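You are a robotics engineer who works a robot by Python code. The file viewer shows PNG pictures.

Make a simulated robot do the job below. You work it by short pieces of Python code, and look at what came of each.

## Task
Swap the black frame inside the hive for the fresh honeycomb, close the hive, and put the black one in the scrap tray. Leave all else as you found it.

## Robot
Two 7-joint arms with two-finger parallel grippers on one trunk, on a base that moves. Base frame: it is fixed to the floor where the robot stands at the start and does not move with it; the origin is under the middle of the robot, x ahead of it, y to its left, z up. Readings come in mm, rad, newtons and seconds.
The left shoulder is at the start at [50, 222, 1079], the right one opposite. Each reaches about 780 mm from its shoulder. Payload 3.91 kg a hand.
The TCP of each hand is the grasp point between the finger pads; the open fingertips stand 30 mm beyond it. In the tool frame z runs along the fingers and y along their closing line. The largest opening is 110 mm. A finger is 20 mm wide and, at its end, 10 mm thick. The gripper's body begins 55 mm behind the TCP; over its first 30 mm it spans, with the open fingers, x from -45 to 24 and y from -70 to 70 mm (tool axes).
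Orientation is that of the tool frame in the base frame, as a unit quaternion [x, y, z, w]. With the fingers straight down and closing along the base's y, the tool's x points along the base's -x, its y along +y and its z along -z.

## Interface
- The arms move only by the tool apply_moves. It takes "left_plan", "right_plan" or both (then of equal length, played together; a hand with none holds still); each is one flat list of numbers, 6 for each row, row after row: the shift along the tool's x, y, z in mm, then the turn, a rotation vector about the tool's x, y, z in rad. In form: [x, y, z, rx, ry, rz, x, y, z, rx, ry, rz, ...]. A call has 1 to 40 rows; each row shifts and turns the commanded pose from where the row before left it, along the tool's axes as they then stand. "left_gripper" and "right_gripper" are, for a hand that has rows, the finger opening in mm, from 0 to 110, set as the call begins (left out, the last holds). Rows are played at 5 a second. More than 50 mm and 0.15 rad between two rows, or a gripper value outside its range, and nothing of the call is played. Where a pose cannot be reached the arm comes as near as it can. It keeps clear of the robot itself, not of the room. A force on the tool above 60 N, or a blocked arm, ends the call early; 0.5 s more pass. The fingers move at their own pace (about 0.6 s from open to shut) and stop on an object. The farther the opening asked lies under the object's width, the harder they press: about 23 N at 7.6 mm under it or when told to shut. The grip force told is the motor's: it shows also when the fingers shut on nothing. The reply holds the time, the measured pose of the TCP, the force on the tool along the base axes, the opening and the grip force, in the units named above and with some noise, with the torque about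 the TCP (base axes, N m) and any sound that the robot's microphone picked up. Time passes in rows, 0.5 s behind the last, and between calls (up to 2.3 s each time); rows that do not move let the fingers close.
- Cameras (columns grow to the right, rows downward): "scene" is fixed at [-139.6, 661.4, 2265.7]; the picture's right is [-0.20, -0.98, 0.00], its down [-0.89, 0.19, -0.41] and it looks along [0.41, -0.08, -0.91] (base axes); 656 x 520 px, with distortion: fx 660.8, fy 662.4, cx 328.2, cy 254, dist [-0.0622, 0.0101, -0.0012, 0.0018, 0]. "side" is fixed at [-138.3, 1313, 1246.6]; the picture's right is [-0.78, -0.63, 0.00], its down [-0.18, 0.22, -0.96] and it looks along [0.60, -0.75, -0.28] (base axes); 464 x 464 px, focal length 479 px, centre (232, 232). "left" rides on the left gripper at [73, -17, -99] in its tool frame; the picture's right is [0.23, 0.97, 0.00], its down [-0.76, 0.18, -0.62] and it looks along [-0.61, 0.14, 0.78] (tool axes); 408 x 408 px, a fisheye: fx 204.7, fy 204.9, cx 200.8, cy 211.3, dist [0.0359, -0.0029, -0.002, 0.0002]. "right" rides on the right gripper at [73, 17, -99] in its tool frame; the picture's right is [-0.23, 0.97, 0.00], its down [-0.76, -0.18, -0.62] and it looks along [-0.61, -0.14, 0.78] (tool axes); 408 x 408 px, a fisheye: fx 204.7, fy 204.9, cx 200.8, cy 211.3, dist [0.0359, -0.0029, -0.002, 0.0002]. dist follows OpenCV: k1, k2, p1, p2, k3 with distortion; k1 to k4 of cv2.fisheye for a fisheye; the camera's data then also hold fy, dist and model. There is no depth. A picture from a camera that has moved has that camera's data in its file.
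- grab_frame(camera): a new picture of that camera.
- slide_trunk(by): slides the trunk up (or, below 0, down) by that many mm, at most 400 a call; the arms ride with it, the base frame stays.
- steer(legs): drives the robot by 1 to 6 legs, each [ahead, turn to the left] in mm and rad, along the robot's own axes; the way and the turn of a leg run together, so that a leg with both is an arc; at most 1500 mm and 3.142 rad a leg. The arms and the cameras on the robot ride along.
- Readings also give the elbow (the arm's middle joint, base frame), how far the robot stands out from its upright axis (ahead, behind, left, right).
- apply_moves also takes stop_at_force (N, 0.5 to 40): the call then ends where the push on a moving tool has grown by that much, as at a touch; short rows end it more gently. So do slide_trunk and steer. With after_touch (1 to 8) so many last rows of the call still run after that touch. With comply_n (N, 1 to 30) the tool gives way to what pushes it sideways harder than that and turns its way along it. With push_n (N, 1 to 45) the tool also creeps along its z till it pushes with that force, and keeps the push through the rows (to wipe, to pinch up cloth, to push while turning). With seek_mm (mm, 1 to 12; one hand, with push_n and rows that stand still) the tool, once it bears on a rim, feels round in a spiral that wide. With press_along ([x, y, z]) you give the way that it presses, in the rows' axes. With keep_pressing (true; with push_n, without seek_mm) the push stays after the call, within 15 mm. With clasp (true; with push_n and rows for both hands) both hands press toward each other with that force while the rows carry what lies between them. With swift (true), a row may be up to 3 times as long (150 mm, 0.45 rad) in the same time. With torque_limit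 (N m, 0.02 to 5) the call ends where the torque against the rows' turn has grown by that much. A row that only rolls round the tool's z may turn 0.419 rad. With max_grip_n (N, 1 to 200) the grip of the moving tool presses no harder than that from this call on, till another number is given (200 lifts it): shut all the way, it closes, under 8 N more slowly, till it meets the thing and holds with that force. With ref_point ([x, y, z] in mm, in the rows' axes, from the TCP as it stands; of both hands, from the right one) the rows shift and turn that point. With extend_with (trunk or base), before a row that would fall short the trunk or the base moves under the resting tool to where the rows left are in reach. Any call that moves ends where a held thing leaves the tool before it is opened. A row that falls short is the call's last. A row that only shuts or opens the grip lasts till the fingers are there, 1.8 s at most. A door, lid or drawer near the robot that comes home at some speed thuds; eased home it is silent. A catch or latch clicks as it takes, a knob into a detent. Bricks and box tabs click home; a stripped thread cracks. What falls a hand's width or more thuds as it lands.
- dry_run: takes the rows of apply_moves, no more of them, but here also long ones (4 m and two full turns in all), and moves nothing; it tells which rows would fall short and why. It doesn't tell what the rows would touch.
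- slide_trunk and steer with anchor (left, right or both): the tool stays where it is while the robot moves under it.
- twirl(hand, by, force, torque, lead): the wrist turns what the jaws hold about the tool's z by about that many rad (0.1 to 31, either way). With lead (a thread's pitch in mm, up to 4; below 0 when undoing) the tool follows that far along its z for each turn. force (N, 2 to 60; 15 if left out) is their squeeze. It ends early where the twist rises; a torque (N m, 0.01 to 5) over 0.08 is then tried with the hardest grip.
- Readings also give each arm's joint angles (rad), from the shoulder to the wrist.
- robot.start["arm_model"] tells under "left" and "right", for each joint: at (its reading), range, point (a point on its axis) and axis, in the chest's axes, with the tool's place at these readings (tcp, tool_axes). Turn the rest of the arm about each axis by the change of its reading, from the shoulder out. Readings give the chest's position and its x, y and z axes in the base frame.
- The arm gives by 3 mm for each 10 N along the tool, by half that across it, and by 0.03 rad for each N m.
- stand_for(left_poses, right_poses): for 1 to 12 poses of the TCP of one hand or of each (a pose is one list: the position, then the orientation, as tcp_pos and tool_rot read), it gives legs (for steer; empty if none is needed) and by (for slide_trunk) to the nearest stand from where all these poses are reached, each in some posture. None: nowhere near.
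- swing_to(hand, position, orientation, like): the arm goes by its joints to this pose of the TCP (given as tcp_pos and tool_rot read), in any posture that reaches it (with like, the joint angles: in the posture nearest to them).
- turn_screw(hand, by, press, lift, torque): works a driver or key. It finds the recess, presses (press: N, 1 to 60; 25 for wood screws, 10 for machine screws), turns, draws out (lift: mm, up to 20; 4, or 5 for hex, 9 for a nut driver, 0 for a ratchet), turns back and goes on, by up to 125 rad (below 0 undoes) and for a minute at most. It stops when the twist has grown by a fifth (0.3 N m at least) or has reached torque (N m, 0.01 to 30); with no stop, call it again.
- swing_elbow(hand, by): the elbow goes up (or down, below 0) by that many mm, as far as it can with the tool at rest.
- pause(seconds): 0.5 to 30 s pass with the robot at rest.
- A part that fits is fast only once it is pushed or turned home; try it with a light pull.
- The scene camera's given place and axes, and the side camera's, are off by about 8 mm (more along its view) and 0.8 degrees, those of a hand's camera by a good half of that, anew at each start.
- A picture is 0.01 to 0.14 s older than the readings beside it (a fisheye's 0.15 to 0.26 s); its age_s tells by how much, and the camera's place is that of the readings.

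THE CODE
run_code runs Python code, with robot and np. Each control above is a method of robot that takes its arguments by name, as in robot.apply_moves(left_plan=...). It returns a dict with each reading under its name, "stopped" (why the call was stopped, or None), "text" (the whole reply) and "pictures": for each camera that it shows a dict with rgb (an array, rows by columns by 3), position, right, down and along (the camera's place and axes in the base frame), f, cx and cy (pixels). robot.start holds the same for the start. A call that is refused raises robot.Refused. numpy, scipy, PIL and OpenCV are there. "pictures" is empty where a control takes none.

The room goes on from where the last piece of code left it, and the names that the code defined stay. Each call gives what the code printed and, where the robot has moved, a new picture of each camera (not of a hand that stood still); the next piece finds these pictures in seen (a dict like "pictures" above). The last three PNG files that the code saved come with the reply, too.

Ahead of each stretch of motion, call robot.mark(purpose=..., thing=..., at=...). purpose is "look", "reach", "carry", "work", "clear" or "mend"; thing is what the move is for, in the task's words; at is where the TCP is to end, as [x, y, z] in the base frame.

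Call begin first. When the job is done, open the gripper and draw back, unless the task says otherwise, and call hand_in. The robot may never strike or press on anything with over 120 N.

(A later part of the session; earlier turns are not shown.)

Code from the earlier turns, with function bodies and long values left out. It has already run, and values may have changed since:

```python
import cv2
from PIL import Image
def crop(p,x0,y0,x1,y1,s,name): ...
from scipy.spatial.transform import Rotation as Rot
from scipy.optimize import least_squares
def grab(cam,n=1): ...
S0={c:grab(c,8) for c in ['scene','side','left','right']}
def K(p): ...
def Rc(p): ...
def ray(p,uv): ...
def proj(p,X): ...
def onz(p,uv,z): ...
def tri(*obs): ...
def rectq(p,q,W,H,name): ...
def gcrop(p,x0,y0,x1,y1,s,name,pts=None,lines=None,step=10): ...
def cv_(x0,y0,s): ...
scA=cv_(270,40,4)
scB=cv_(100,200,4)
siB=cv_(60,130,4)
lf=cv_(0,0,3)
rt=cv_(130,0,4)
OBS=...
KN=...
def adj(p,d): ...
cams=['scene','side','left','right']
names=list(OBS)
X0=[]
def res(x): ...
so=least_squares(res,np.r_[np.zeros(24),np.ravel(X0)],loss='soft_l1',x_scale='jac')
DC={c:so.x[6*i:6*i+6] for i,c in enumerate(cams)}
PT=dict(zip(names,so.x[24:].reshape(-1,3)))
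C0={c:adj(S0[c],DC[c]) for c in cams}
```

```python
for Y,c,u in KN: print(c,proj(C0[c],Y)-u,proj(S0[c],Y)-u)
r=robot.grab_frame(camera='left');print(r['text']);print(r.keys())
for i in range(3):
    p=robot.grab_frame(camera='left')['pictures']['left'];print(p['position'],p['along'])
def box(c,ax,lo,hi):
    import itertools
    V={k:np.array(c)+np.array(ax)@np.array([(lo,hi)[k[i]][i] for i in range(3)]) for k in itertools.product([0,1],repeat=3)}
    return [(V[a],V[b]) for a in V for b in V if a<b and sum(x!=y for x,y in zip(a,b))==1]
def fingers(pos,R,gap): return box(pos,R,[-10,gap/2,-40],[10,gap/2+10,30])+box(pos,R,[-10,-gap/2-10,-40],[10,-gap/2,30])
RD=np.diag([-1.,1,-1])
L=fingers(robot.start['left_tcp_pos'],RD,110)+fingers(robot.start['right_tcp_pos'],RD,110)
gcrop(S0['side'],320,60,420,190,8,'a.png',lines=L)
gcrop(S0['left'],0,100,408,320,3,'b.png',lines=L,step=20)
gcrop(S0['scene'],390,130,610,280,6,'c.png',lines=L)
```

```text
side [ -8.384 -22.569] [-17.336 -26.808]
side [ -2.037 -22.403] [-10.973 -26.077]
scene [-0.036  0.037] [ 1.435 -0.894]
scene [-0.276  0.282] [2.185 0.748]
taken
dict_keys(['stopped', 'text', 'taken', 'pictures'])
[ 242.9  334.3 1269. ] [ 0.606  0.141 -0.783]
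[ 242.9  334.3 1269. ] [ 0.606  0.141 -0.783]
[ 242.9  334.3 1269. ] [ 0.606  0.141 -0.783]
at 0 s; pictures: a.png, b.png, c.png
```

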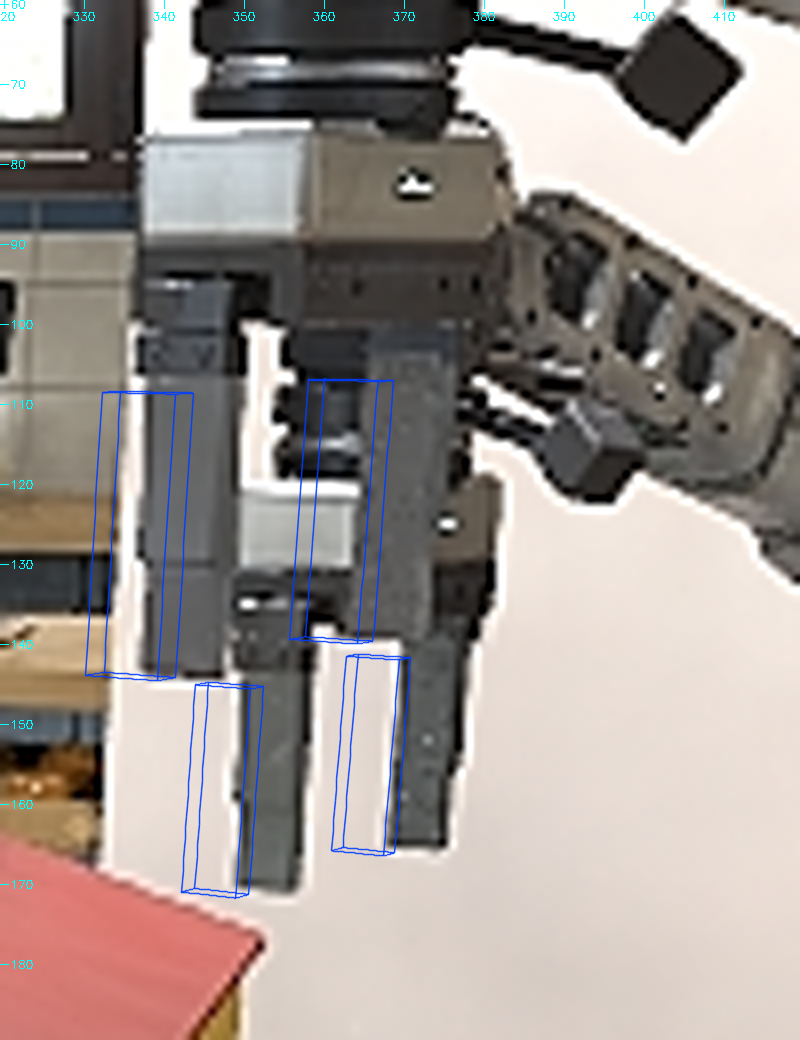

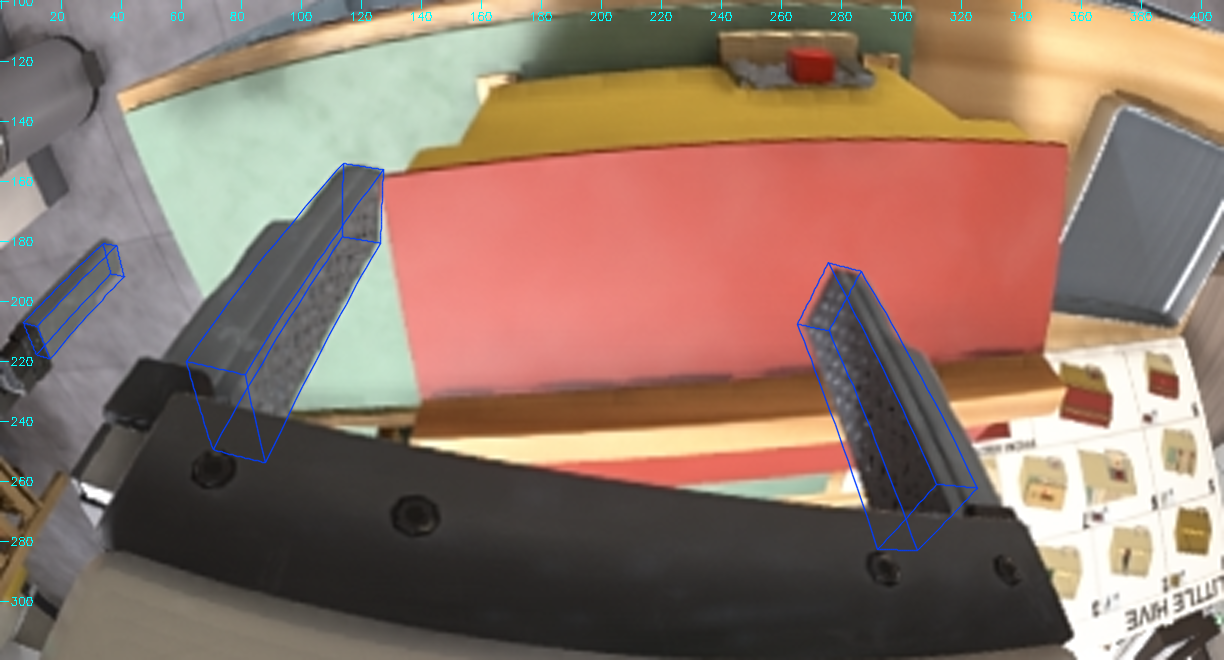

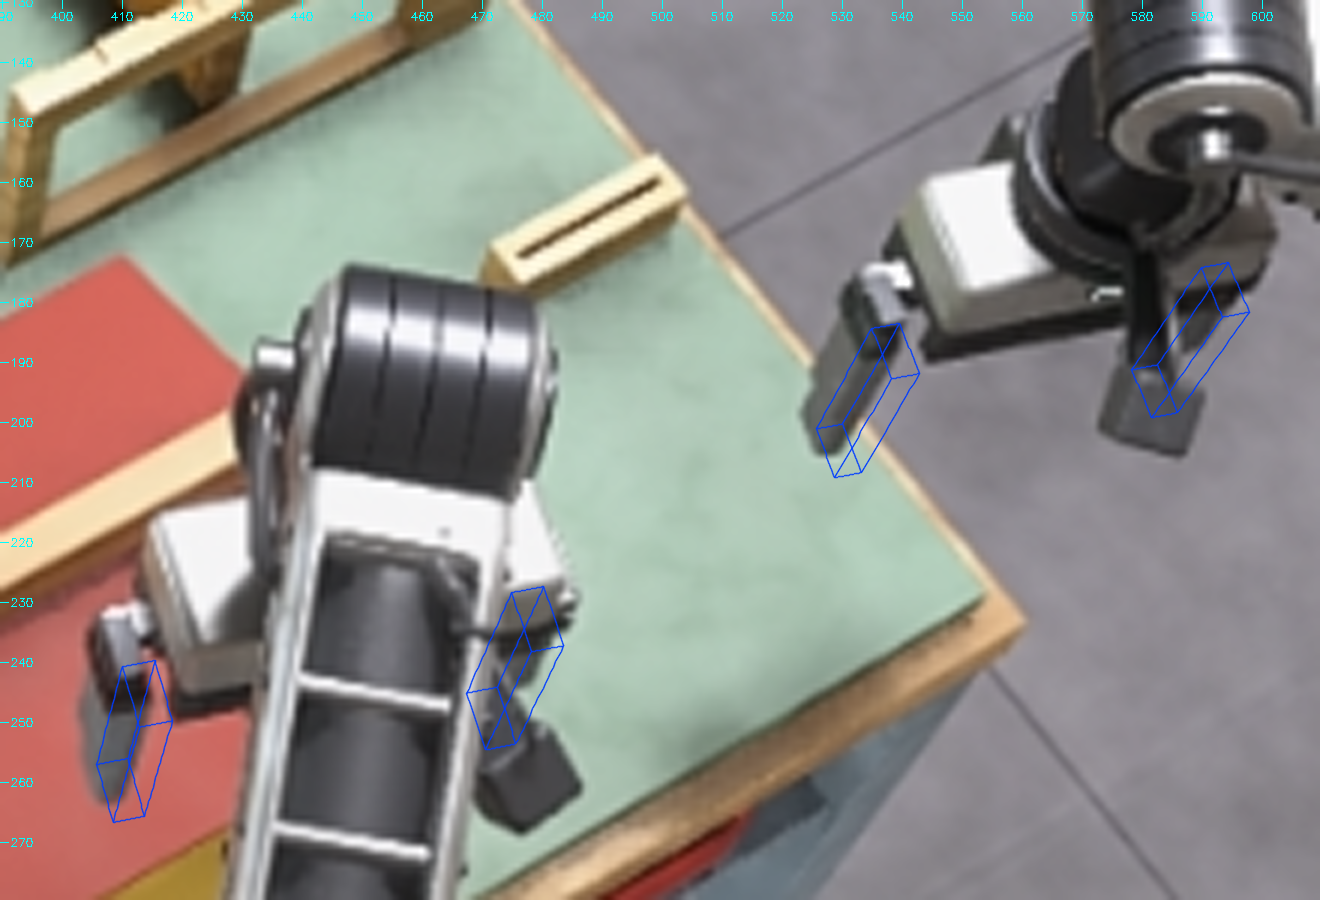

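```python
lB=cv_(0,100,3)
KN=[([315.7,412,1141.2],'side',(342.3,143.7)),([315.7,292,1141.2],'side',(367.8,139)),([433.2,105.2,1035.4],'side',(353,170.6)),([433.2,-14.8,1035.4],'side',(371.8,165.2)),
([306.7,416,1141.7],'scene',(407,263.5)),([424.7,109.2,1035.4],'scene',(526.5,205.3))]
so=least_squares(res,np.r_[np.zeros(24),np.ravel(X0)],loss='soft_l1',x_scale='jac')
DC={c:so.x[6*i:6*i+6] for i,c in enumerate(cams)};print(DC,so.cost)
PT=dict(zip(names,so.x[24:].reshape(-1,3)))
C0={c:adj(S0[c],DC[c]) for c in cams}
for n in names: print(n,PT[n],[np.round(proj(C0[c],PT[n])-u,1) for c,u in OBS[n].items()])
for Y,c,u in KN: print(c,proj(C0[c],Y)-u)
for a,b in [('roofFL','roofFR'),('ridgeLF','ridgeRF'),('matFL','matFR')]:
    d=PT[a]-PT[b];print(np.linalg.norm(d),np.degrees(np.arctan2(-d[0],d[1])))
d=PT['roofBL']-PT['roofFL'];print(np.linalg.norm(d),np.degrees(np.arctan2(d[1],d[0])))
print((PT['roofBL']+PT['roofFR'])/2)
```

```text
{'scene': array([ 1.179, -3.624, -7.095, -0.006,  0.002,  0.008]), 'side': array([-3.072, -2.808,  4.805, -0.003, -0.009, -0.   ]), 'left': array([ 1.468, -0.185,  1.993, -0.002, -0.002, -0.004]), 'right': array([ 3.24 ,  1.7  ,  3.208, -0.002,  0.   , -0.004])} 10.825339705442643
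roofFL [ 263.084  543.938 1049.816] [array([-0.1,  0.2]), array([-0. , -0.2]), array([-0.2,  0. ])]
roofBL [ 453.681  607.769 1049.927] [array([0.1, 0. ]), array([-0.1,  0.1])]
roofFR [ 354.645  271.082 1049.725] [array([ 0.1, -0. ]), array([0. , 0.1])]
ridgeLF [ 351.631  574.578 1103.212] [array([-0.1, -0.6]), array([ 0. , -0.2]), array([ 0.2, -0.3])]
ridgeLB [ 365.527  578.766 1102.228] [array([-0.2, -0.2]), array([0.2, 0.1])]
ridgeRF [ 443.433  300.477 1103.578] [array([-0.2,  0.1]), array([-0. , -0.1])]
matFL [237.883 540.661 872.815] [array([0.3, 0. ]), array([-0.3,  0. ]), array([ 0.2, -0.1])]
matFR [423.056  -6.932 872.676] [array([-0. ,  0.2]), array([0.5, 0.2]), array([-0.5,  0.6]), array([0.2, 0. ])]
tabFR [415.241 -27.665 856.458] [array([ 0.1, -0.1]), array([-0. , -0.1]), array([ 0.2, -0. ]), array([-0., -0.])]
sheetBR [539.246 670.757 864.771] [array([-0.1, -0.1]), array([0.1, 0.1])]
sheetTR [ 684.3    717.772 1124.944] [array([0.2, 0.1]), array([-0.2, -0.1])]
sheetBL [ 405.626 1069.597  859.069] [array([-0.2,  0.2]), array([-0.4,  0.1]), array([ 0.1, -0. ])]
footFR [360.137 278.11  876.865] [array([-0. , -0.1]), array([0. , 0.1])]
blkBL [603.913 148.227 899.542] [array([-0.1,  0.3]), array([-0.1,  0.2])]
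blkFR [612.524  62.751 896.976] [array([-0.2,  0.5]), array([-0.1,  0.4])]
rackFLb [649.353 335.549 872.991] [array([-0.1,  0. ]), array([-0.2, -0. ])]
rackFLt [647.588 337.119 990.019] [array([ 0.2, -0.1]), array([0.2, 0. ])]
rackBLt [792.716 385.888 990.324] [array([ 0.1, -0.6]), array([ 0. , -0.9]), array([0. , 0.1])]
landL [268.51  503.749 885.262] [array([ 0.2, -0.1]), array([0.2, 0.1]), array([-0. ,  0.1])]
landR [296.642 419.752 884.692] [array([0.5, 0.3]), array([0.1, 0.1]), array([-0.2, -0. ])]
side [ 0.239 -0.011]
side [-0.073 -0.008]
side [-0.105 -0.128]
side [-0.357 -0.027]
scene [-0.333 -0.303]
scene [-0.54  -0.407]
287.8084759675393 18.550019276737004
289.06579785929125 18.51678986429154
578.0555997446266 18.683412321852696
201.00142362565 18.515764806977153
[ 404.163  439.426 1049.826]
at 0 s; pictures: none, as the robot has not moved
```

```python
YAW=np.radians(18.55);H0=np.array([404.2,439.4,0]);RH=Rot.from_euler('z',YAW).as_matrix()
def W(u,v,z): return H0+RH@np.array([u,v,z],float)
def Hh(X): return (np.array(X)-H0)@RH
def top(p,z,u0,u1,v0,v1,s,name,step=50):
    us=np.arange(u1,u0,-1/s);vs=np.arange(v1,v0,-1/s);V,U=np.meshgrid(vs,us)
    X=np.c_[U.ravel(),V.ravel(),np.full(U.size,z)]@RH.T+H0;m=proj(p,X).astype(np.float32).reshape(*U.shape,2)
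    c=cv2.remap(p['rgb'],m[...,0],m[...,1],cv2.INTER_CUBIC);o=c.copy()
    for u in range(int(np.ceil(u0/step))*step,u1,step):
        y=int((u1-u)*s);cv2.line(o,(0,y),(c.shape[1],y),(0,80,255),1);cv2.putText(c,str(u),(2,y-2),0,.4,(0,0,255),1)
    for v in range(int(np.ceil(v0/step))*step,v1,step):
        x=int((v1-v)*s);cv2.line(o,(x,0),(x,c.shape[0]),(0,80,255),1);cv2.putText(c,str(v),(x+2,12),0,.4,(0,0,255),1)
    Image.fromarray(cv2.addWeighted(c,.7,o,.3,0)).save(name)
top(C0['scene'],873,-180,520,-520,680,1.2,'a.png')
top(C0['scene'],995,170,400,-440,-140,4,'b.png',20)
for n in names: print(n,Hh(PT[n]))
def onv(p,uv,v):
    o=Hh(p['position']);d=ray(p,uv)@RH;return o+d*(v-o[1])/d[1]
def onu(p,uv,u):
    o=Hh(p['position']);d=ray(p,uv)@RH;return o+d*(u-o[0])/d[0]
for q in [(689,345),(1077,379),(686,266),(891,211),(860,210)]: print(onv(C0['side'],siB(*q),140))
for q in [(713,350),(1056,385),(713,580),(1050,625)]: print(onv(C0['side'],siB(*q),132))
gcrop(C0['side'],170,160,270,245,12,'c.png')
print(Hh([0,0,0]),Hh([50,222,0]),Hh([50,-222,0]))
```

```text
roofFL [-100.528  144.001 1049.816]
roofBL [ 100.474  143.881 1049.927]
roofFR [-100.528 -143.808 1049.725]
ridgeLF [  -6.834  144.879 1103.212]
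ridgeLB [   7.673  144.429 1102.228]
ridgeRF [  -7.001 -144.186 1103.578]
matFL [-125.462  148.911  872.815]
matFR [-124.116 -429.143  872.676]
tabFR [-138.121 -446.312  856.458]
sheetBR [201.632 176.375 864.771]
sheetTR [ 354.107  174.801 1124.944]
sheetBL [201.838 597.002 859.069]
footFR [ -93.086 -138.892  876.865]
blkBL [  96.706 -339.58   899.542]
blkFR [  77.677 -423.355  896.976]
rackFLb [ 199.378 -176.447  872.991]
rackFLt [ 198.204 -174.396  990.019]
rackBLt [ 351.307 -174.331  990.324]
landL [-108.169  104.173  885.262]
landR [-108.22    15.59   884.692]
[  94.713  140.    1007.341]
[ -96.274  140.    1008.519]
[  96.171  140.    1047.088]
[  -6.051  140.    1080.919]
[   8.884  140.    1080.424]
[  85.008  132.    1003.685]
[ -85.458  132.    1002.443]
[ 84.877 132.    881.199]
[-88.844 132.    881.996]
[-522.988 -287.983    0.   ] [-404.96   -93.423    0.   ] [-546.211 -514.355    0.   ]
at 0 s; pictures: a.png, b.png, c.png
```

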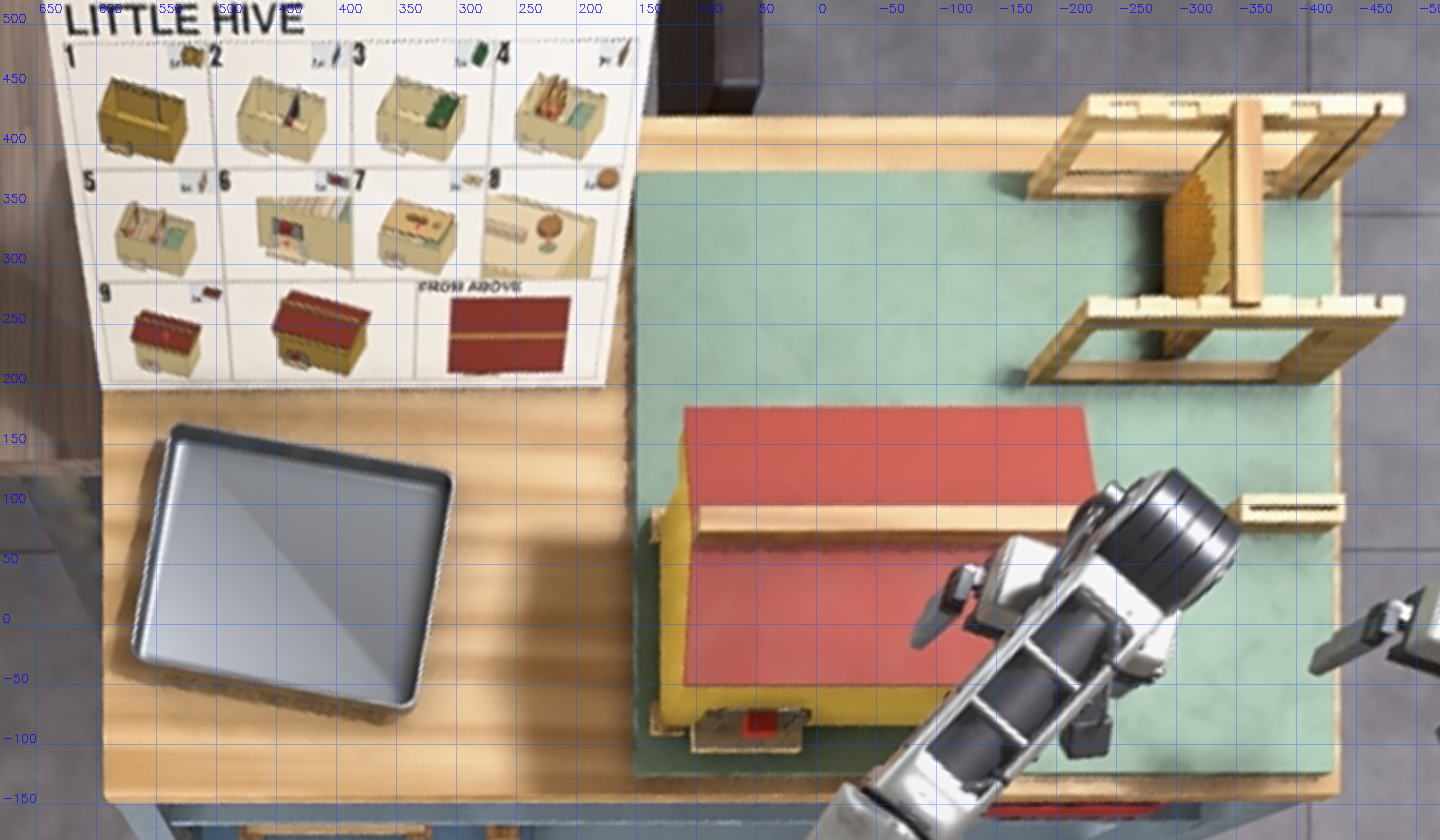

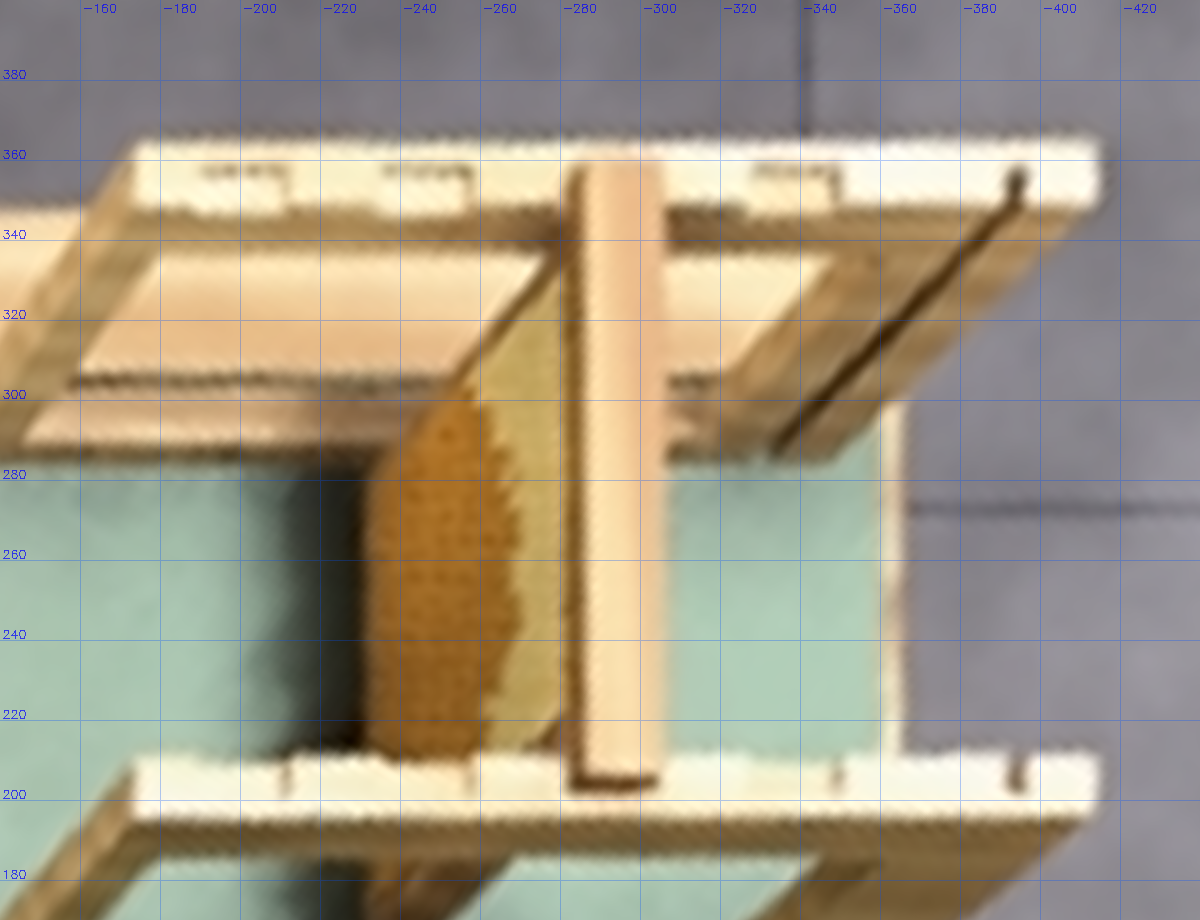

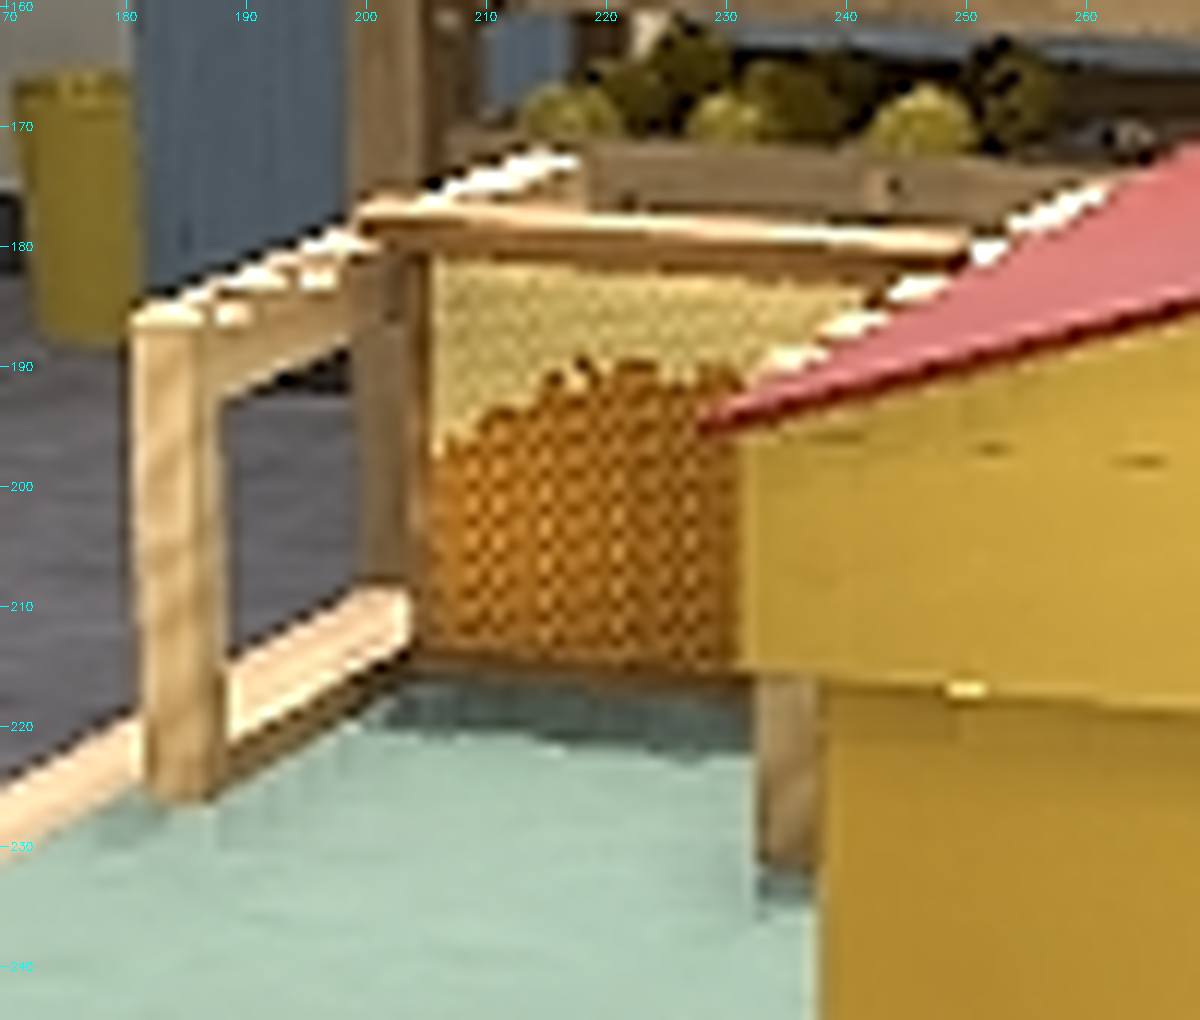

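```python
gcrop(C0['scene'],400,230,656,520,4,'a.png',step=20)
gcrop(C0['side'],290,200,464,464,4,'b.png',step=20)
im=np.vstack([cv2.resize(C0[c]['rgb'][0:130,40:340],None,fx=4,fy=4,interpolation=cv2.INTER_CUBIC) for c in ['left','right']]);Image.fromarray(im).save('c.png')
def TR(psi,tilt=0):
    # psi: yaw relative to hive axes (deg); 0 = closing along v, camera on the robot's side; tilt>0 = fingers point ahead
    return RH@Rot.from_euler('z',psi,degrees=True).as_matrix()@Rot.from_euler('y',-tilt,degrees=True).as_matrix()@RD
def PQ(p,R): return list(map(float,p))+list(map(float,Rot.from_matrix(R).as_quat()))
for t in (0,20):
  print(robot.stand_for(left_poses=[PQ(W(0,50,1015),TR(0,t)),PQ(W(45,435,1000),TR(0,t))],right_poses=[PQ(W(0,0,1110),TR(90)),PQ(W(220,-5,975),TR(90)),PQ(W(281,-293,1010),TR(0,t)),PQ(W(-25,-285,910),TR(90))])['text'])
```

```text
legs: None
by: None
legs: None
by: None
at 0 s; pictures: scene, side, a.png, b.png, c.png
```

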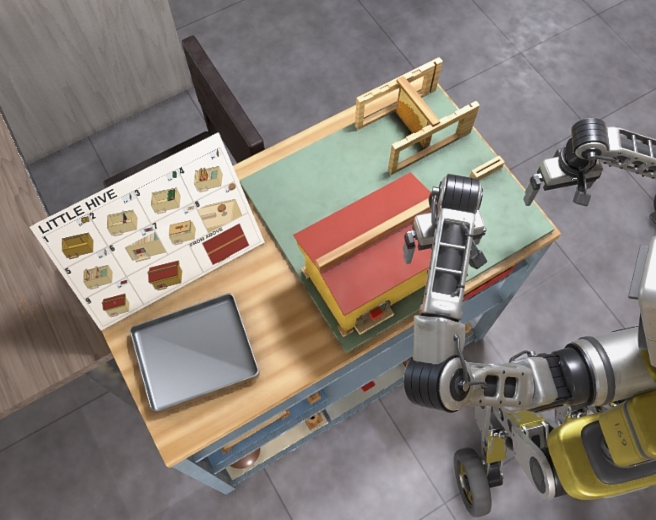

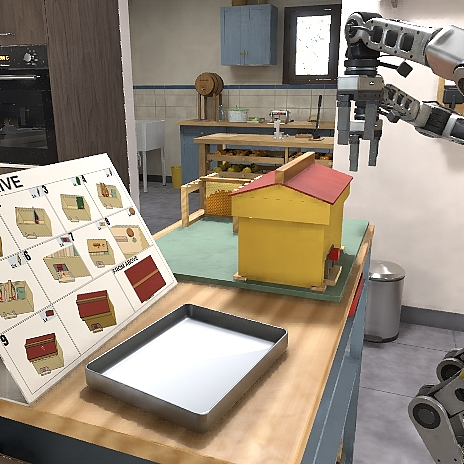

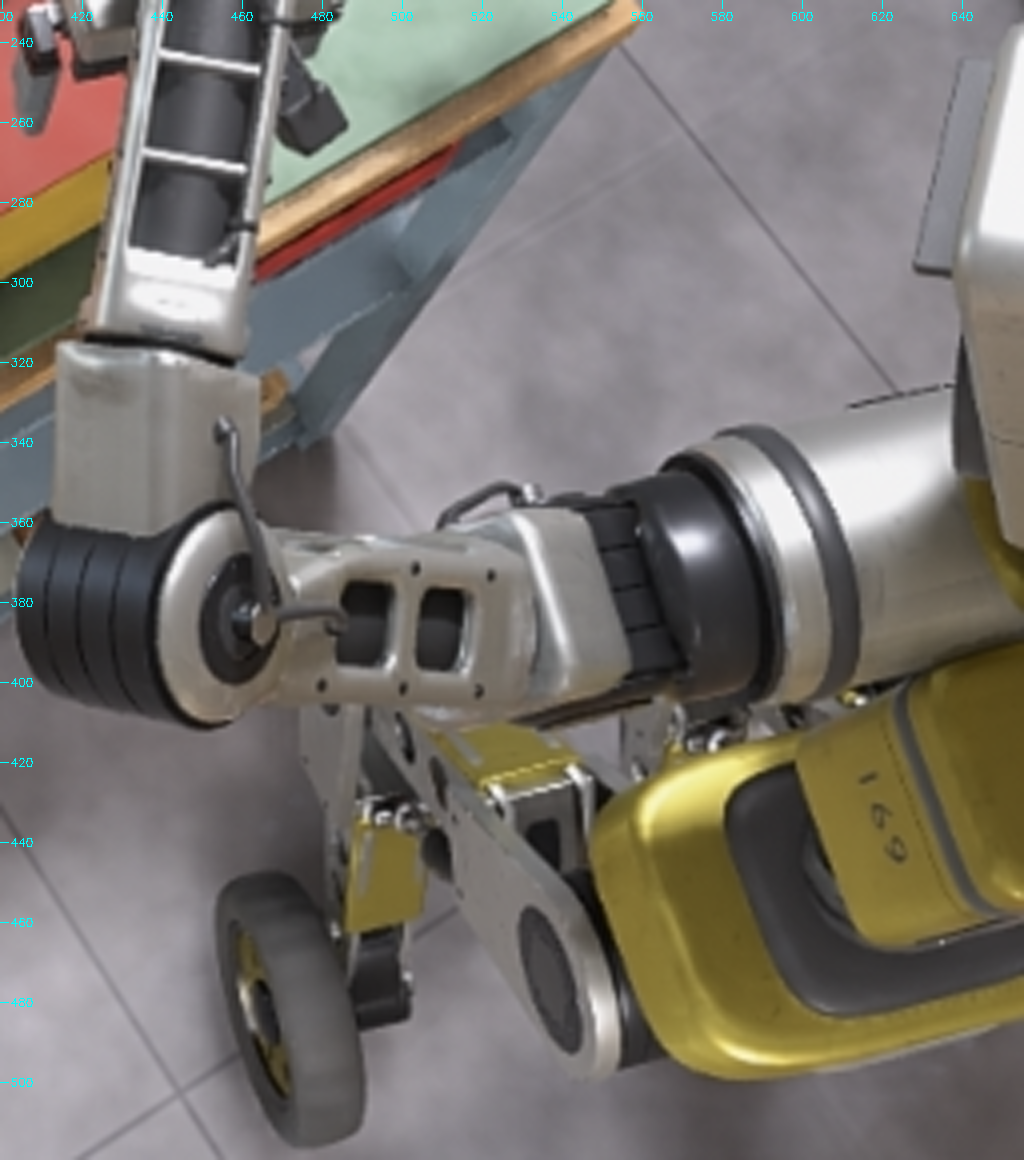

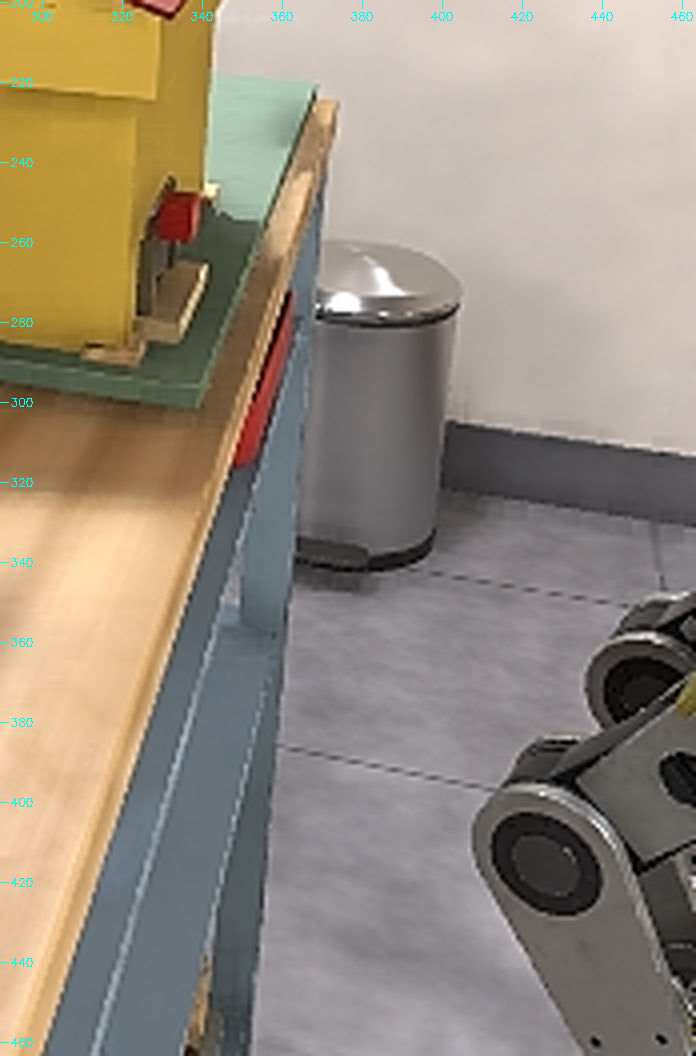

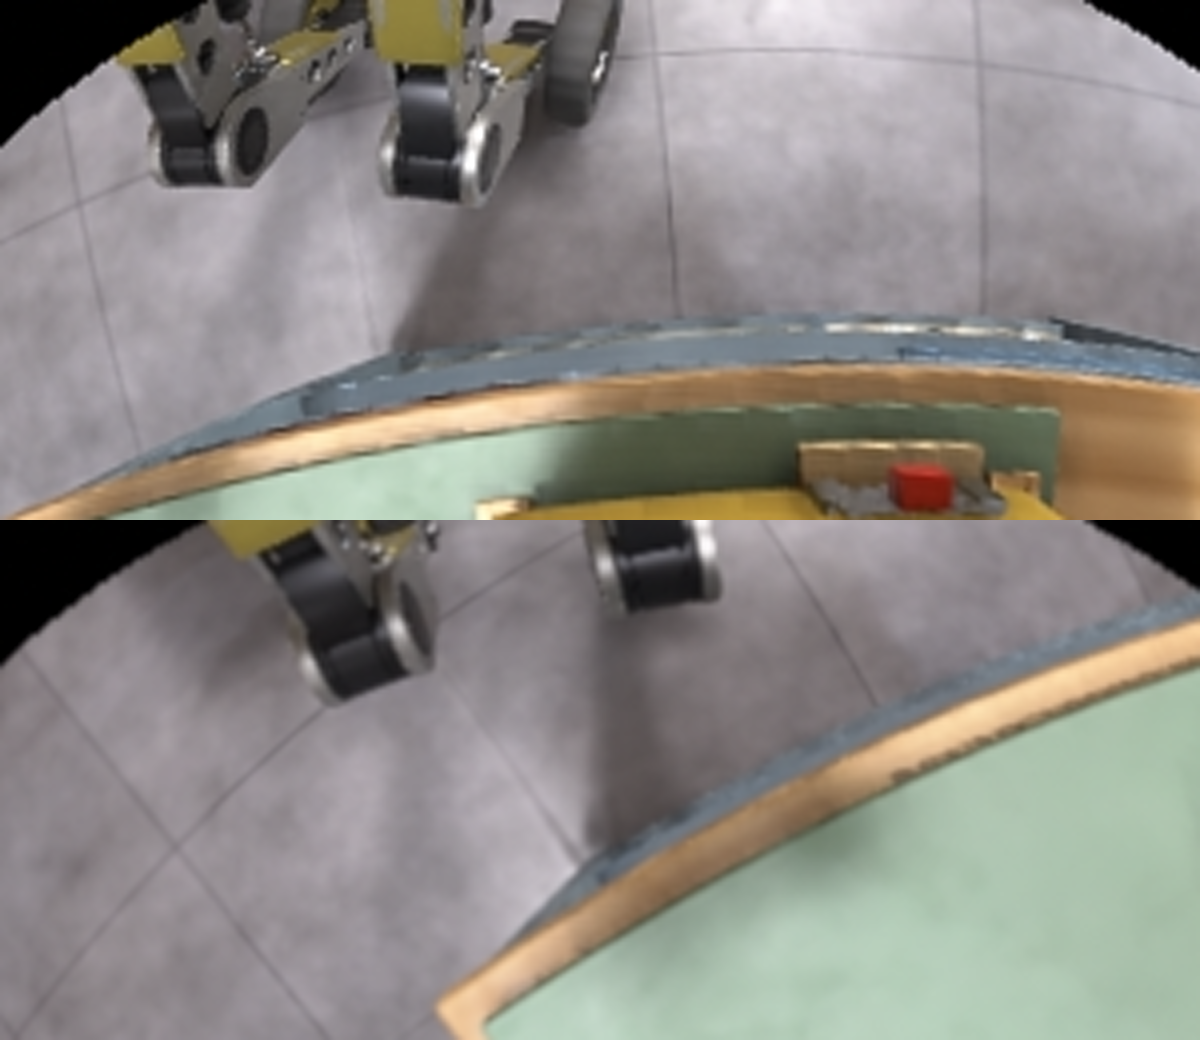

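```python
print('knee',tri((C0['side'],(426.1,415.6)),(C0['left'],(162,37.3))))
X,e=tri((C0['side'],(353,315)),(C0['scene'],(455,305)));print('red',Hh(X),e)
X,e=tri((C0['side'],(363,272.5)),(C0['scene'],(514,265)));print('red',Hh(X),e)
AM=robot.start['arm_model']
def fk(h,q):
    m=AM[h];R=np.eye(3);t=np.zeros(3);pts=[]
    for i in range(7):
        p=np.array(m['point'][i]);a=np.array(m['axis'][i]);pts.append(R@p+t)
        Ri=cv2.Rodrigues(a/np.linalg.norm(a)*(q[i]-m['at'][i]))[0];t=t+R@(p-Ri@p);R=R@Ri
    return R@np.array(m['tcp'])+t,R@np.array(m['tool_axes']).T,np.array(pts)
def ik(h,p,R,q0):
    rg=np.array(AM[h]['range'])
    def f(q):
        a,b,_=fk(h,q);mg=np.minimum(q-rg[:,0],rg[:,1]-q)
        return np.r_[a-p,300*Rot.from_matrix(b@R.T).as_rotvec(),.3*(q-q0),3*np.maximum(0,.4-mg)]
    s=least_squares(f,np.clip(q0,rg[:,0]+.01,rg[:,1]-.01),bounds=(rg[:,0],rg[:,1]),max_nfev=60)
    return s.x,np.linalg.norm(s.fun[:6])
def tochest(p,R,uc,vc,h,z):
    Rb=RH@Rot.from_euler('z',h,degrees=True).as_matrix();return Rb.T@(p-W(uc,vc,z)),Rb.T@R
T={'right':[('ridge',W(0,0,1115),TR(90)),('ridgeup',W(0,0,1190),TR(90)),('roofup',W(215,-10,1190),TR(90)),('roofdn',W(215,-10,980),TR(90)),('cover',W(0,0,1050),TR(90)),('coverdn',W(-25,-285,910),TR(90)),('comb',W(275,-293,1005),TR(0,20)),('combup',W(275,-293,1130),TR(0,20)),('s0',W(0,100,1030),TR(0,20)),('s0u',W(0,100,1160),TR(0,20)),('s4',W(0,-30,1030),TR(0,20))],
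'left':[('s0',W(0,100,1030),TR(0,20)),('s4',W(0,-30,1030),TR(0,20)),('s4u',W(0,-30,1160),TR(0,20)),('s2',W(0,35,1030),TR(0,20))]}
for st in [(-458,-40,30,1210),(-458,-60,35,1210)]:
    print(st)
    for h in T:
        q=np.array(robot.start[h+'_joint angles']) if h=='right' else np.array([1.8,0.2,1.28,1.24,1.42,-1.9,1.85])
        for n,p,R in T[h]:
            q,e=ik(h,*tochest(p,R,*st),q);print(h,n,q.round(2),round(e,1))
```

```text
knee (array([146.241, 164.153, 427.629]), [array([2.2, 0.1]), array([0.3, 1.3])])
red [-120.11  -186.264  677.445] [array([-0.4, -0.1]), array([0.2, 0.4])]
red [-122.242 -356.726  734.954] [array([-0.7, -0.2]), array([0.4, 0.7])]
(-458, -40, 30, 1210)
right ridge [ 1.42  0.75 -1.05  1.92 -1.54  2.01 -3.  ] 20.6
right ridgeup [ 1.72  0.75 -1.18  1.82 -1.34  2.01 -3.  ] 22.1
right roofup [ 1.8   0.74 -1.42  1.55 -1.57  1.82 -3.  ] 179.6
right roofdn [ 2.03  0.56 -2.56  1.62 -1.57  0.79 -3.  ] 143.4
right cover [ 1.54  0.84 -1.43  1.98 -1.57  1.7  -3.  ] 23.9
right coverdn [ 1.88  1.45 -2.57  2.33 -2.21  1.2  -3.  ] 108.4
right comb [ 1.82  1.2  -2.06  1.09 -1.52  1.07 -2.71] 0.0
right combup [ 2.05  1.16 -1.97  1.03 -1.56  1.38 -2.78] 0.0
right s0 [ 1.84  0.47 -1.9   1.83 -1.72  1.42 -1.25] 0.0
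right s0u [ 2.06  0.47 -1.76  1.73 -1.48  1.61 -1.4 ] 0.0
right s4 [ 1.91  0.92 -1.96  2.22 -1.82  1.44 -1.31] 0.0
left s0 [ 1.29 -0.03 -1.25  1.44  0.98 -1.61  0.81] 0.0
left s4 [ 1.53 -0.36 -1.54  1.2   1.22 -1.42  1.05] 0.0
left s4u [ 1.95 -0.37 -1.54  1.09  1.65 -1.44  0.96] 0.0
left s2 [ 1.6  -0.16 -1.61  1.35  1.31 -1.35  1.03] 0.0
(-458, -60, 35, 1210)
right ridge [ 1.4   0.82 -1.03  1.93 -1.54  2.01 -3.  ] 9.5
right ridgeup [ 1.73  0.82 -1.2   1.82 -1.33  2.01 -3.  ] 11.1
right roofup [ 1.78  0.81 -1.38  1.55 -1.57  1.87 -3.  ] 169.3
right roofdn [ 2.04  0.66 -2.54  1.63 -1.57  0.85 -3.  ] 135.8
right cover [ 1.5   0.91 -1.38  1.99 -1.57  1.72 -3.  ] 13.6
right coverdn [-0.68  2.54 -0.66  2.22 -2.47 -0.06 -2.49] 0.0
right comb [-0.93  2.57 -0.55  1.2  -2.81 -0.58 -0.37] 0.0
right combup [-0.76  2.57 -0.64  0.97 -2.86 -0.96 -0.34] 28.7
right s0 [-1.15  2.57  1.09  1.92 -1.66  1.3  -1.21] 24.1
right s0u [-1.15  2.57  1.48  1.79 -1.54  1.69 -1.36] 10.7
right s4 [-0.87  2.31  0.76  2.25 -1.72  1.2  -1.21] 0.0
left s0 [ 1.36 -0.08 -1.32  1.35  1.06 -1.53  0.74] 0.0
left s4 [ 1.56 -0.4  -1.57  1.16  1.28 -1.37  0.98] 0.4
left s4u [ 1.99 -0.4  -1.57  1.07  1.72 -1.38  0.88] 3.3
left s2 [ 1.6  -0.22 -1.61  1.28  1.33 -1.32  0.93] 0.0
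at 0 s; pictures: none, as the robot has not moved
```

```python
T['right']=[(n,p,TR(-90) if i<6 else R) for i,(n,p,R) in enumerate(T['right'])]
for st in [(-455,-50,30,1210)]:
    for h in T:
        for n,p,R in T[h]:
            q=np.array([1.9,.7,-1.7,1.5,-1.5,1.5,-1]) if h=='right' else np.array([1.8,0.2,-1.5,1.24,1.42,-1.5,1.])
            q,e=ik(h,*tochest(p,R,*st),q);print(h,n,q.round(2),round(e,1))
from scipy.spatial.transform import Slerp
def rows_from(p0,R0,poses):
    out=[]
    for p,R in poses:
        out+=list(R0.T@(p-p0))+list(Rot.from_matrix(R0.T@R).as_rotvec());p0,R0=p,R
    return [float(x) for x in out]
CMD={h:(np.array(robot.start[h+'_tcp_pos']),RD.copy()) for h in ['left','right']}
for h in T:
    ps=[tochest(p,R,*st) for n,p,R in T[h]];ps=[(p+[0,0,1079],R) for p,R in ps]
    print(robot.dry_run(**{h+'_plan':rows_from(*CMD[h],ps)})['text'])
def sim(legs,s):
    s=np.array(s,float);tr=[s.copy()]
    for d,a in legs:
        for i in range(50):
            s[2]+=a/100;s[0]+=d/50*np.cos(s[2]);s[1]+=d/50*np.sin(s[2]);s[2]+=a/100;tr.append(s.copy())
    return np.array(tr)
s0=[*Hh([0,0,0])[:2],-YAW]
so2=least_squares(lambda x:(sim([[0,x[0]],[x[1],x[2]]],s0)[-1]-[-455,-50,np.radians(30)])*[1,1,300],[1.8,250,-1]);print(so2.x)
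d=np.array([-455,-50])-s0[:2];print(np.arctan2(d[1],d[0])+YAW,np.linalg.norm(d),np.radians(30)-np.arctan2(d[1],d[0]))
```

```text
right ridge [ 1.98  0.8  -1.77  1.86 -1.27  1.59 -0.01] 0.0
right ridgeup [ 2.28  0.72 -1.94  1.74 -1.05  1.61 -0.11] 0.0
right roofup [ 1.99  0.3  -2.18  0.42 -0.98  1.75 -1.  ] 0.0
right roofdn [ 1.57  0.52 -1.75  0.78 -1.44  1.44 -0.8 ] 0.0
right cover [ 1.84  0.81 -1.81  1.9  -1.41  1.48  0.01] 0.0
right coverdn [ 1.59  1.79 -2.01  2.19 -1.83  1.23 -0.6 ] 0.0
right comb [ 1.71  1.21 -1.88  1.12 -1.6   1.11 -2.67] 0.0
right combup [ 1.99  1.17 -1.87  1.06 -1.61  1.41 -2.74] 0.0
right s0 [ 1.81  0.44 -1.86  1.8  -1.74  1.45 -1.25] 0.0
right s0u [ 2.06  0.44 -1.75  1.7  -1.48  1.61 -1.4 ] 0.0
right s4 [ 1.85  0.89 -1.89  2.2  -1.83  1.47 -1.3 ] 0.0
left s0 [ 1.6   0.05 -1.61  1.46  1.33 -1.32  0.93] 0.0
left s4 [ 1.57 -0.32 -1.58  1.25  1.27 -1.39  1.07] 0.0
left s4u [ 1.96 -0.33 -1.55  1.14  1.66 -1.43  0.97] 0.0
left s2 [ 1.58 -0.13 -1.58  1.38  1.28 -1.37  1.02] 0.0
every row is in reach
left hand would fall short: row 1, 2, 3, 4 (row 1: the arm would meet the other arm; short by 241.0 mm and 0.279 rad; another posture of the arm reaches the last pose; with extend_with the robot looks for a place from which the rows are in reach)
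[  2.385 273.676  -1.538]
1.6162840956295261 247.50358828725717 -0.7689267437862791
at 0 s; pictures: scene, side
```

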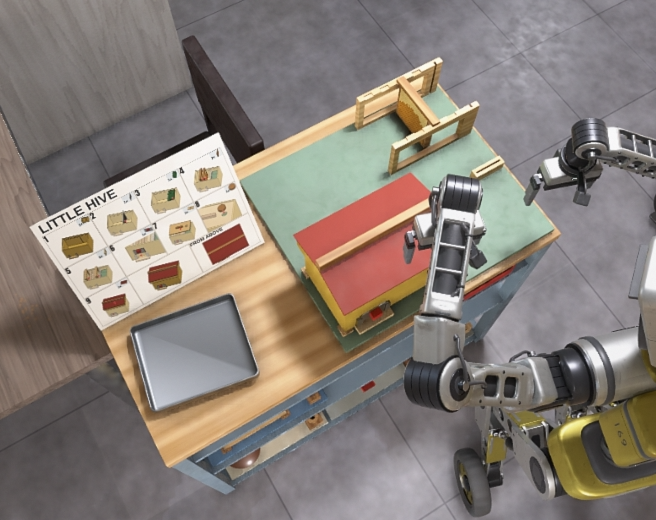

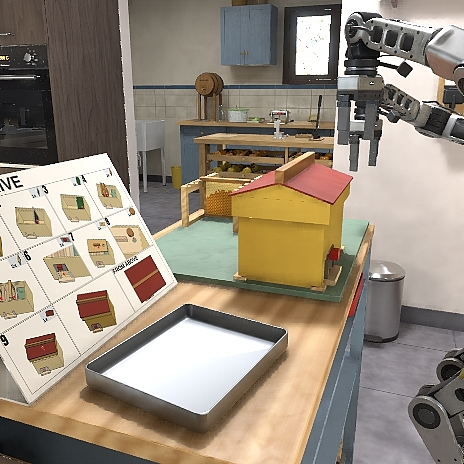

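```python
robot.mark(purpose='reach',thing='hive roof',at=list(W(0,0,1115)))
r=robot.slide_trunk(by=130);print(r['text'])
if not r['stopped']:
    r=robot.steer(legs=[[0,1.63],[246,0],[0,-0.783]]);print(r['text'])
x=r['robot x, y, heading'];print(Hh([x[0],x[1],0]),np.degrees(x[2]-YAW))
```

```text
clock: 2.2
left_tcp_pos: [315.4, 351.8, 1299.3]
left_tool_rot: [0.0, 1.0, 0.0, 0.0]
left_wrist_force: [0.0, -0.3, -1.2]
left_wrist_torque: [-0.01, 0.0, 0.0]
left_finger_gap: 110.3
left_grip_force: 0.1
left_joint angles: [0.058, 2.26, 0.414, 1.737, 2.36, -1.827, 0.403]
left_elbow: [57.6, 446.1, 1404.6]
right_tcp_pos: [431.7, 45.7, 1194.9]
right_tool_rot: [0.0, 1.0, 0.0, 0.0]
right_wrist_force: [0.1, 0.4, -0.3]
right_wrist_torque: [0.01, -0.02, -0.02]
right_finger_gap: 109.8
right_grip_force: 0.1
right_joint angles: [1.813, 0.017, -1.285, 1.244, -1.424, 1.918, -1.854]
right_elbow: [338.4, -209.1, 1285.5]
trunk travel left (down, up): [-451.0, 32.0]
robot x, y, heading: [1.1, 4.3, 0.002]
stands out: [478.0, 293.0, 519.0, 293.0]
chest position: [-0.2, 0.1, 1207.5]
chest axes: [[1.0, 0.0, -0.0001], [0.0, 1.0, 0.0], [0.0001, 0.0, 1.0]]
clock: 10.3
left_tcp_pos: [-84.9, 711.6, 1301.7]
left_tool_rot: [-0.42, 0.908, 0.0, -0.001]
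left_wrist_force: [-0.9, 0.2, 0.7]
left_wrist_torque: [0.01, 0.0, 0.02]
left_finger_gap: 110.3
left_grip_force: 0.0
left_joint angles: [0.059, 2.26, 0.414, 1.737, 2.36, -1.829, 0.403]
left_elbow: [-325.7, 576.0, 1404.3]
right_tcp_pos: [225.2, 603.9, 1195.6]
right_tool_rot: [-0.42, 0.907, 0.0, 0.0]
right_wrist_force: [0.6, -0.5, -1.0]
right_wrist_torque: [-0.02, -0.01, 0.03]
right_finger_gap: 109.8
right_grip_force: 0.0
right_joint angles: [1.813, 0.019, -1.285, 1.246, -1.422, 1.918, -1.854]
right_elbow: [355.9, 370.5, 1284.7]
trunk travel left (down, up): [-450.0, 33.0]
robot x, y, heading: [-20.3, 246.4, 0.872]
stands out: [477.0, 293.0, 519.0, 293.0]
chest position: [-20.1, 244.2, 1208.0]
chest axes: [[0.6469, 0.7626, -0.0001], [-0.7626, 0.6469, 0.0002], [0.0002, 0.0, 1.0]]
[-463.845  -47.926    0.   ] 31.41191973540779
at 10 s; pictures: scene, right, left, side
```

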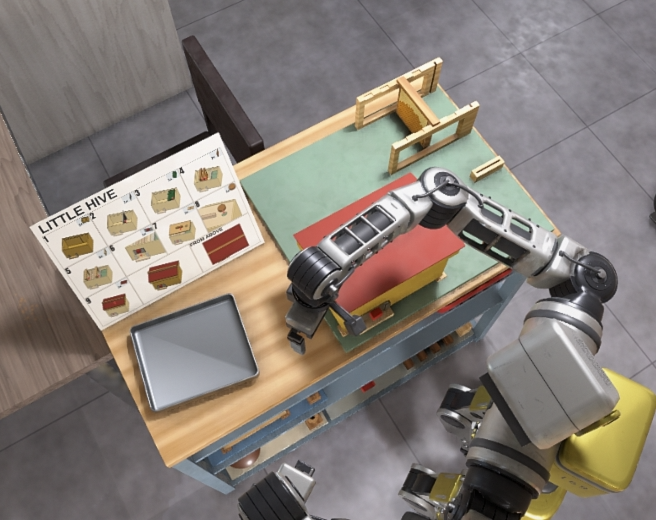

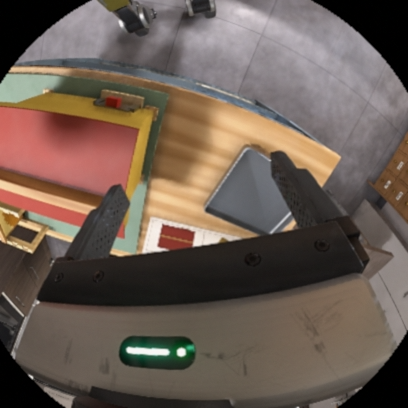

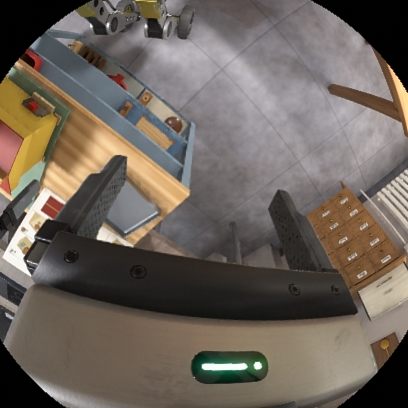

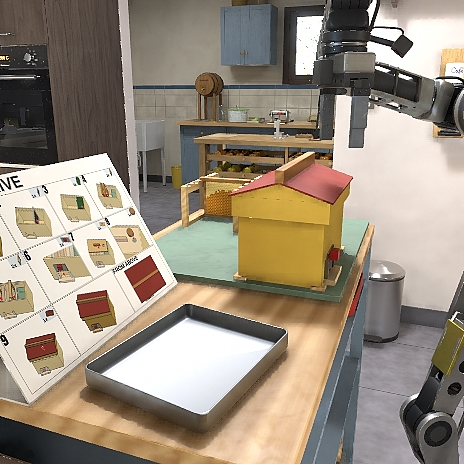

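```python
S1=dict(seen);LAST=r;LOG=[]
def meas(h,r=None):
    r=r or LAST;return np.array(r[h+'_tcp_pos']),Rot.from_quat(r[h+'_tool_rot']).as_matrix()
CMD={h:meas(h) for h in CMD}
def path(p0,R0,wps,step=42,astep=.13,blend=25,n=None,ease=True):
    Ps=[p0]+[np.array(w[0],float) for w in wps];Rs=[R0]+[w[1] for w in wps]
    L=[max(np.linalg.norm(Ps[i+1]-Ps[i])/step,Rot.from_matrix(Rs[i].T@Rs[i+1]).magnitude()/astep,1e-3) for i in range(len(wps))]
    s=np.r_[0,np.cumsum(L)];sl=Slerp(s,Rot.from_matrix(Rs));Ps=np.array(Ps)
    lin=lambda t:np.array([np.interp(t,s,Ps[:,k]) for k in range(3)])
    def at(t):
        for i in range(1,len(s)-1):
            b=min(blend/step,L[i-1]/2,L[i]/2)
            if b>0 and abs(t-s[i])<b:
                a=(t-s[i]+b)/(2*b);return (1-a)**2*lin(s[i]-b)+2*a*(1-a)*Ps[i]+a*a*lin(s[i]+b)
        return lin(t)
    if n is None: n=int(np.ceil(s[-1]+(1 if ease and s[-1]>1 else 0)))
    w=np.ones(n)
    if ease and n>2: w[0]=w[-1]=.5
    ts=np.minimum(np.cumsum(w)/w.sum()*s[-1],s[-1])
    return [(at(t),sl(t).as_matrix()) for t in ts]
def show(r,hs):
    for h in hs:
        p,R=meas(h,r)
        print(h,'t',r['clock'],'uvz',Hh(p).round(1),'cmd',Hh(CMD[h][0]).round(1),'rot err',(Rot.from_matrix(R@CMD[h][1].T).as_rotvec()@RH).round(3),'F',(np.array(r[h+'_wrist_force'])@RH).round(1),'T',(np.array(r[h+'_wrist_torque'])@RH).round(2),'gap',r[h+'_finger_gap'],'grip',r[h+'_grip_force'],'q',np.round(r[h+'_joint angles'],2),'elb',Hh(r[h+'_elbow']).round())
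    ex={k:v for k,v in r.items() if k not in robot.start}
    if r['stopped'] or ex: print('STOP',r['stopped'],ex)
def play(P,grip={},dry=False,**kw):
    global LAST
    a={h+'_plan':rows_from(*CMD[h],P[h]) for h in P}
    if dry: print(robot.dry_run(**a)['text']);return
    a.update({h+'_gripper':g for h,g in grip.items() if g is not None})
    r=robot.apply_moves(**a,**kw);LAST=r;LOG.append(r)
    for h in P: CMD[h]=meas(h,r) if r['stopped'] else P[h][-1]
    show(r,P);return r
def go(h,wps,grip=None,step=42,astep=.13,blend=25,hold=0,dry=False,**kw):
    P=path(*CMD[h],wps,step,astep,blend);P+=[P[-1]]*hold
    return play({h:P},{h:grip},dry,**kw)
def grip(h,g,n=1,**kw): return play({h:[CMD[h]]*n},{h:g},**kw)
go('right',[(W(0,0,1150),TR(-90)),(W(0,0,1190),TR(-90)),(W(215,-10,1190),TR(-90)),(W(215,-10,980),TR(-90))],dry=True)
r=go('right',[(W(-10,20,1175),TR(-82)),(W(0,0,1150),TR(-90))],grip=45)
```

```text
every row is in reach
right t 14.4 uvz [  -0.3   -2.  1148.5] cmd [   0.    0. 1150.] rot err [0.004 0.001 0.002] F [ 0.1 -0.4  0.4] T [ 0.01  0.02 -0.03] gap 44.9 grip 0.1 q [ 2.    0.82 -1.69  1.8  -1.24  1.7  -0.04] elb [ -33. -286. 1297.]
STOP None {"right joints allow a turn about the tool's z of": [3.142, -2.967]}
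at 14 s; pictures: scene, right, side
```

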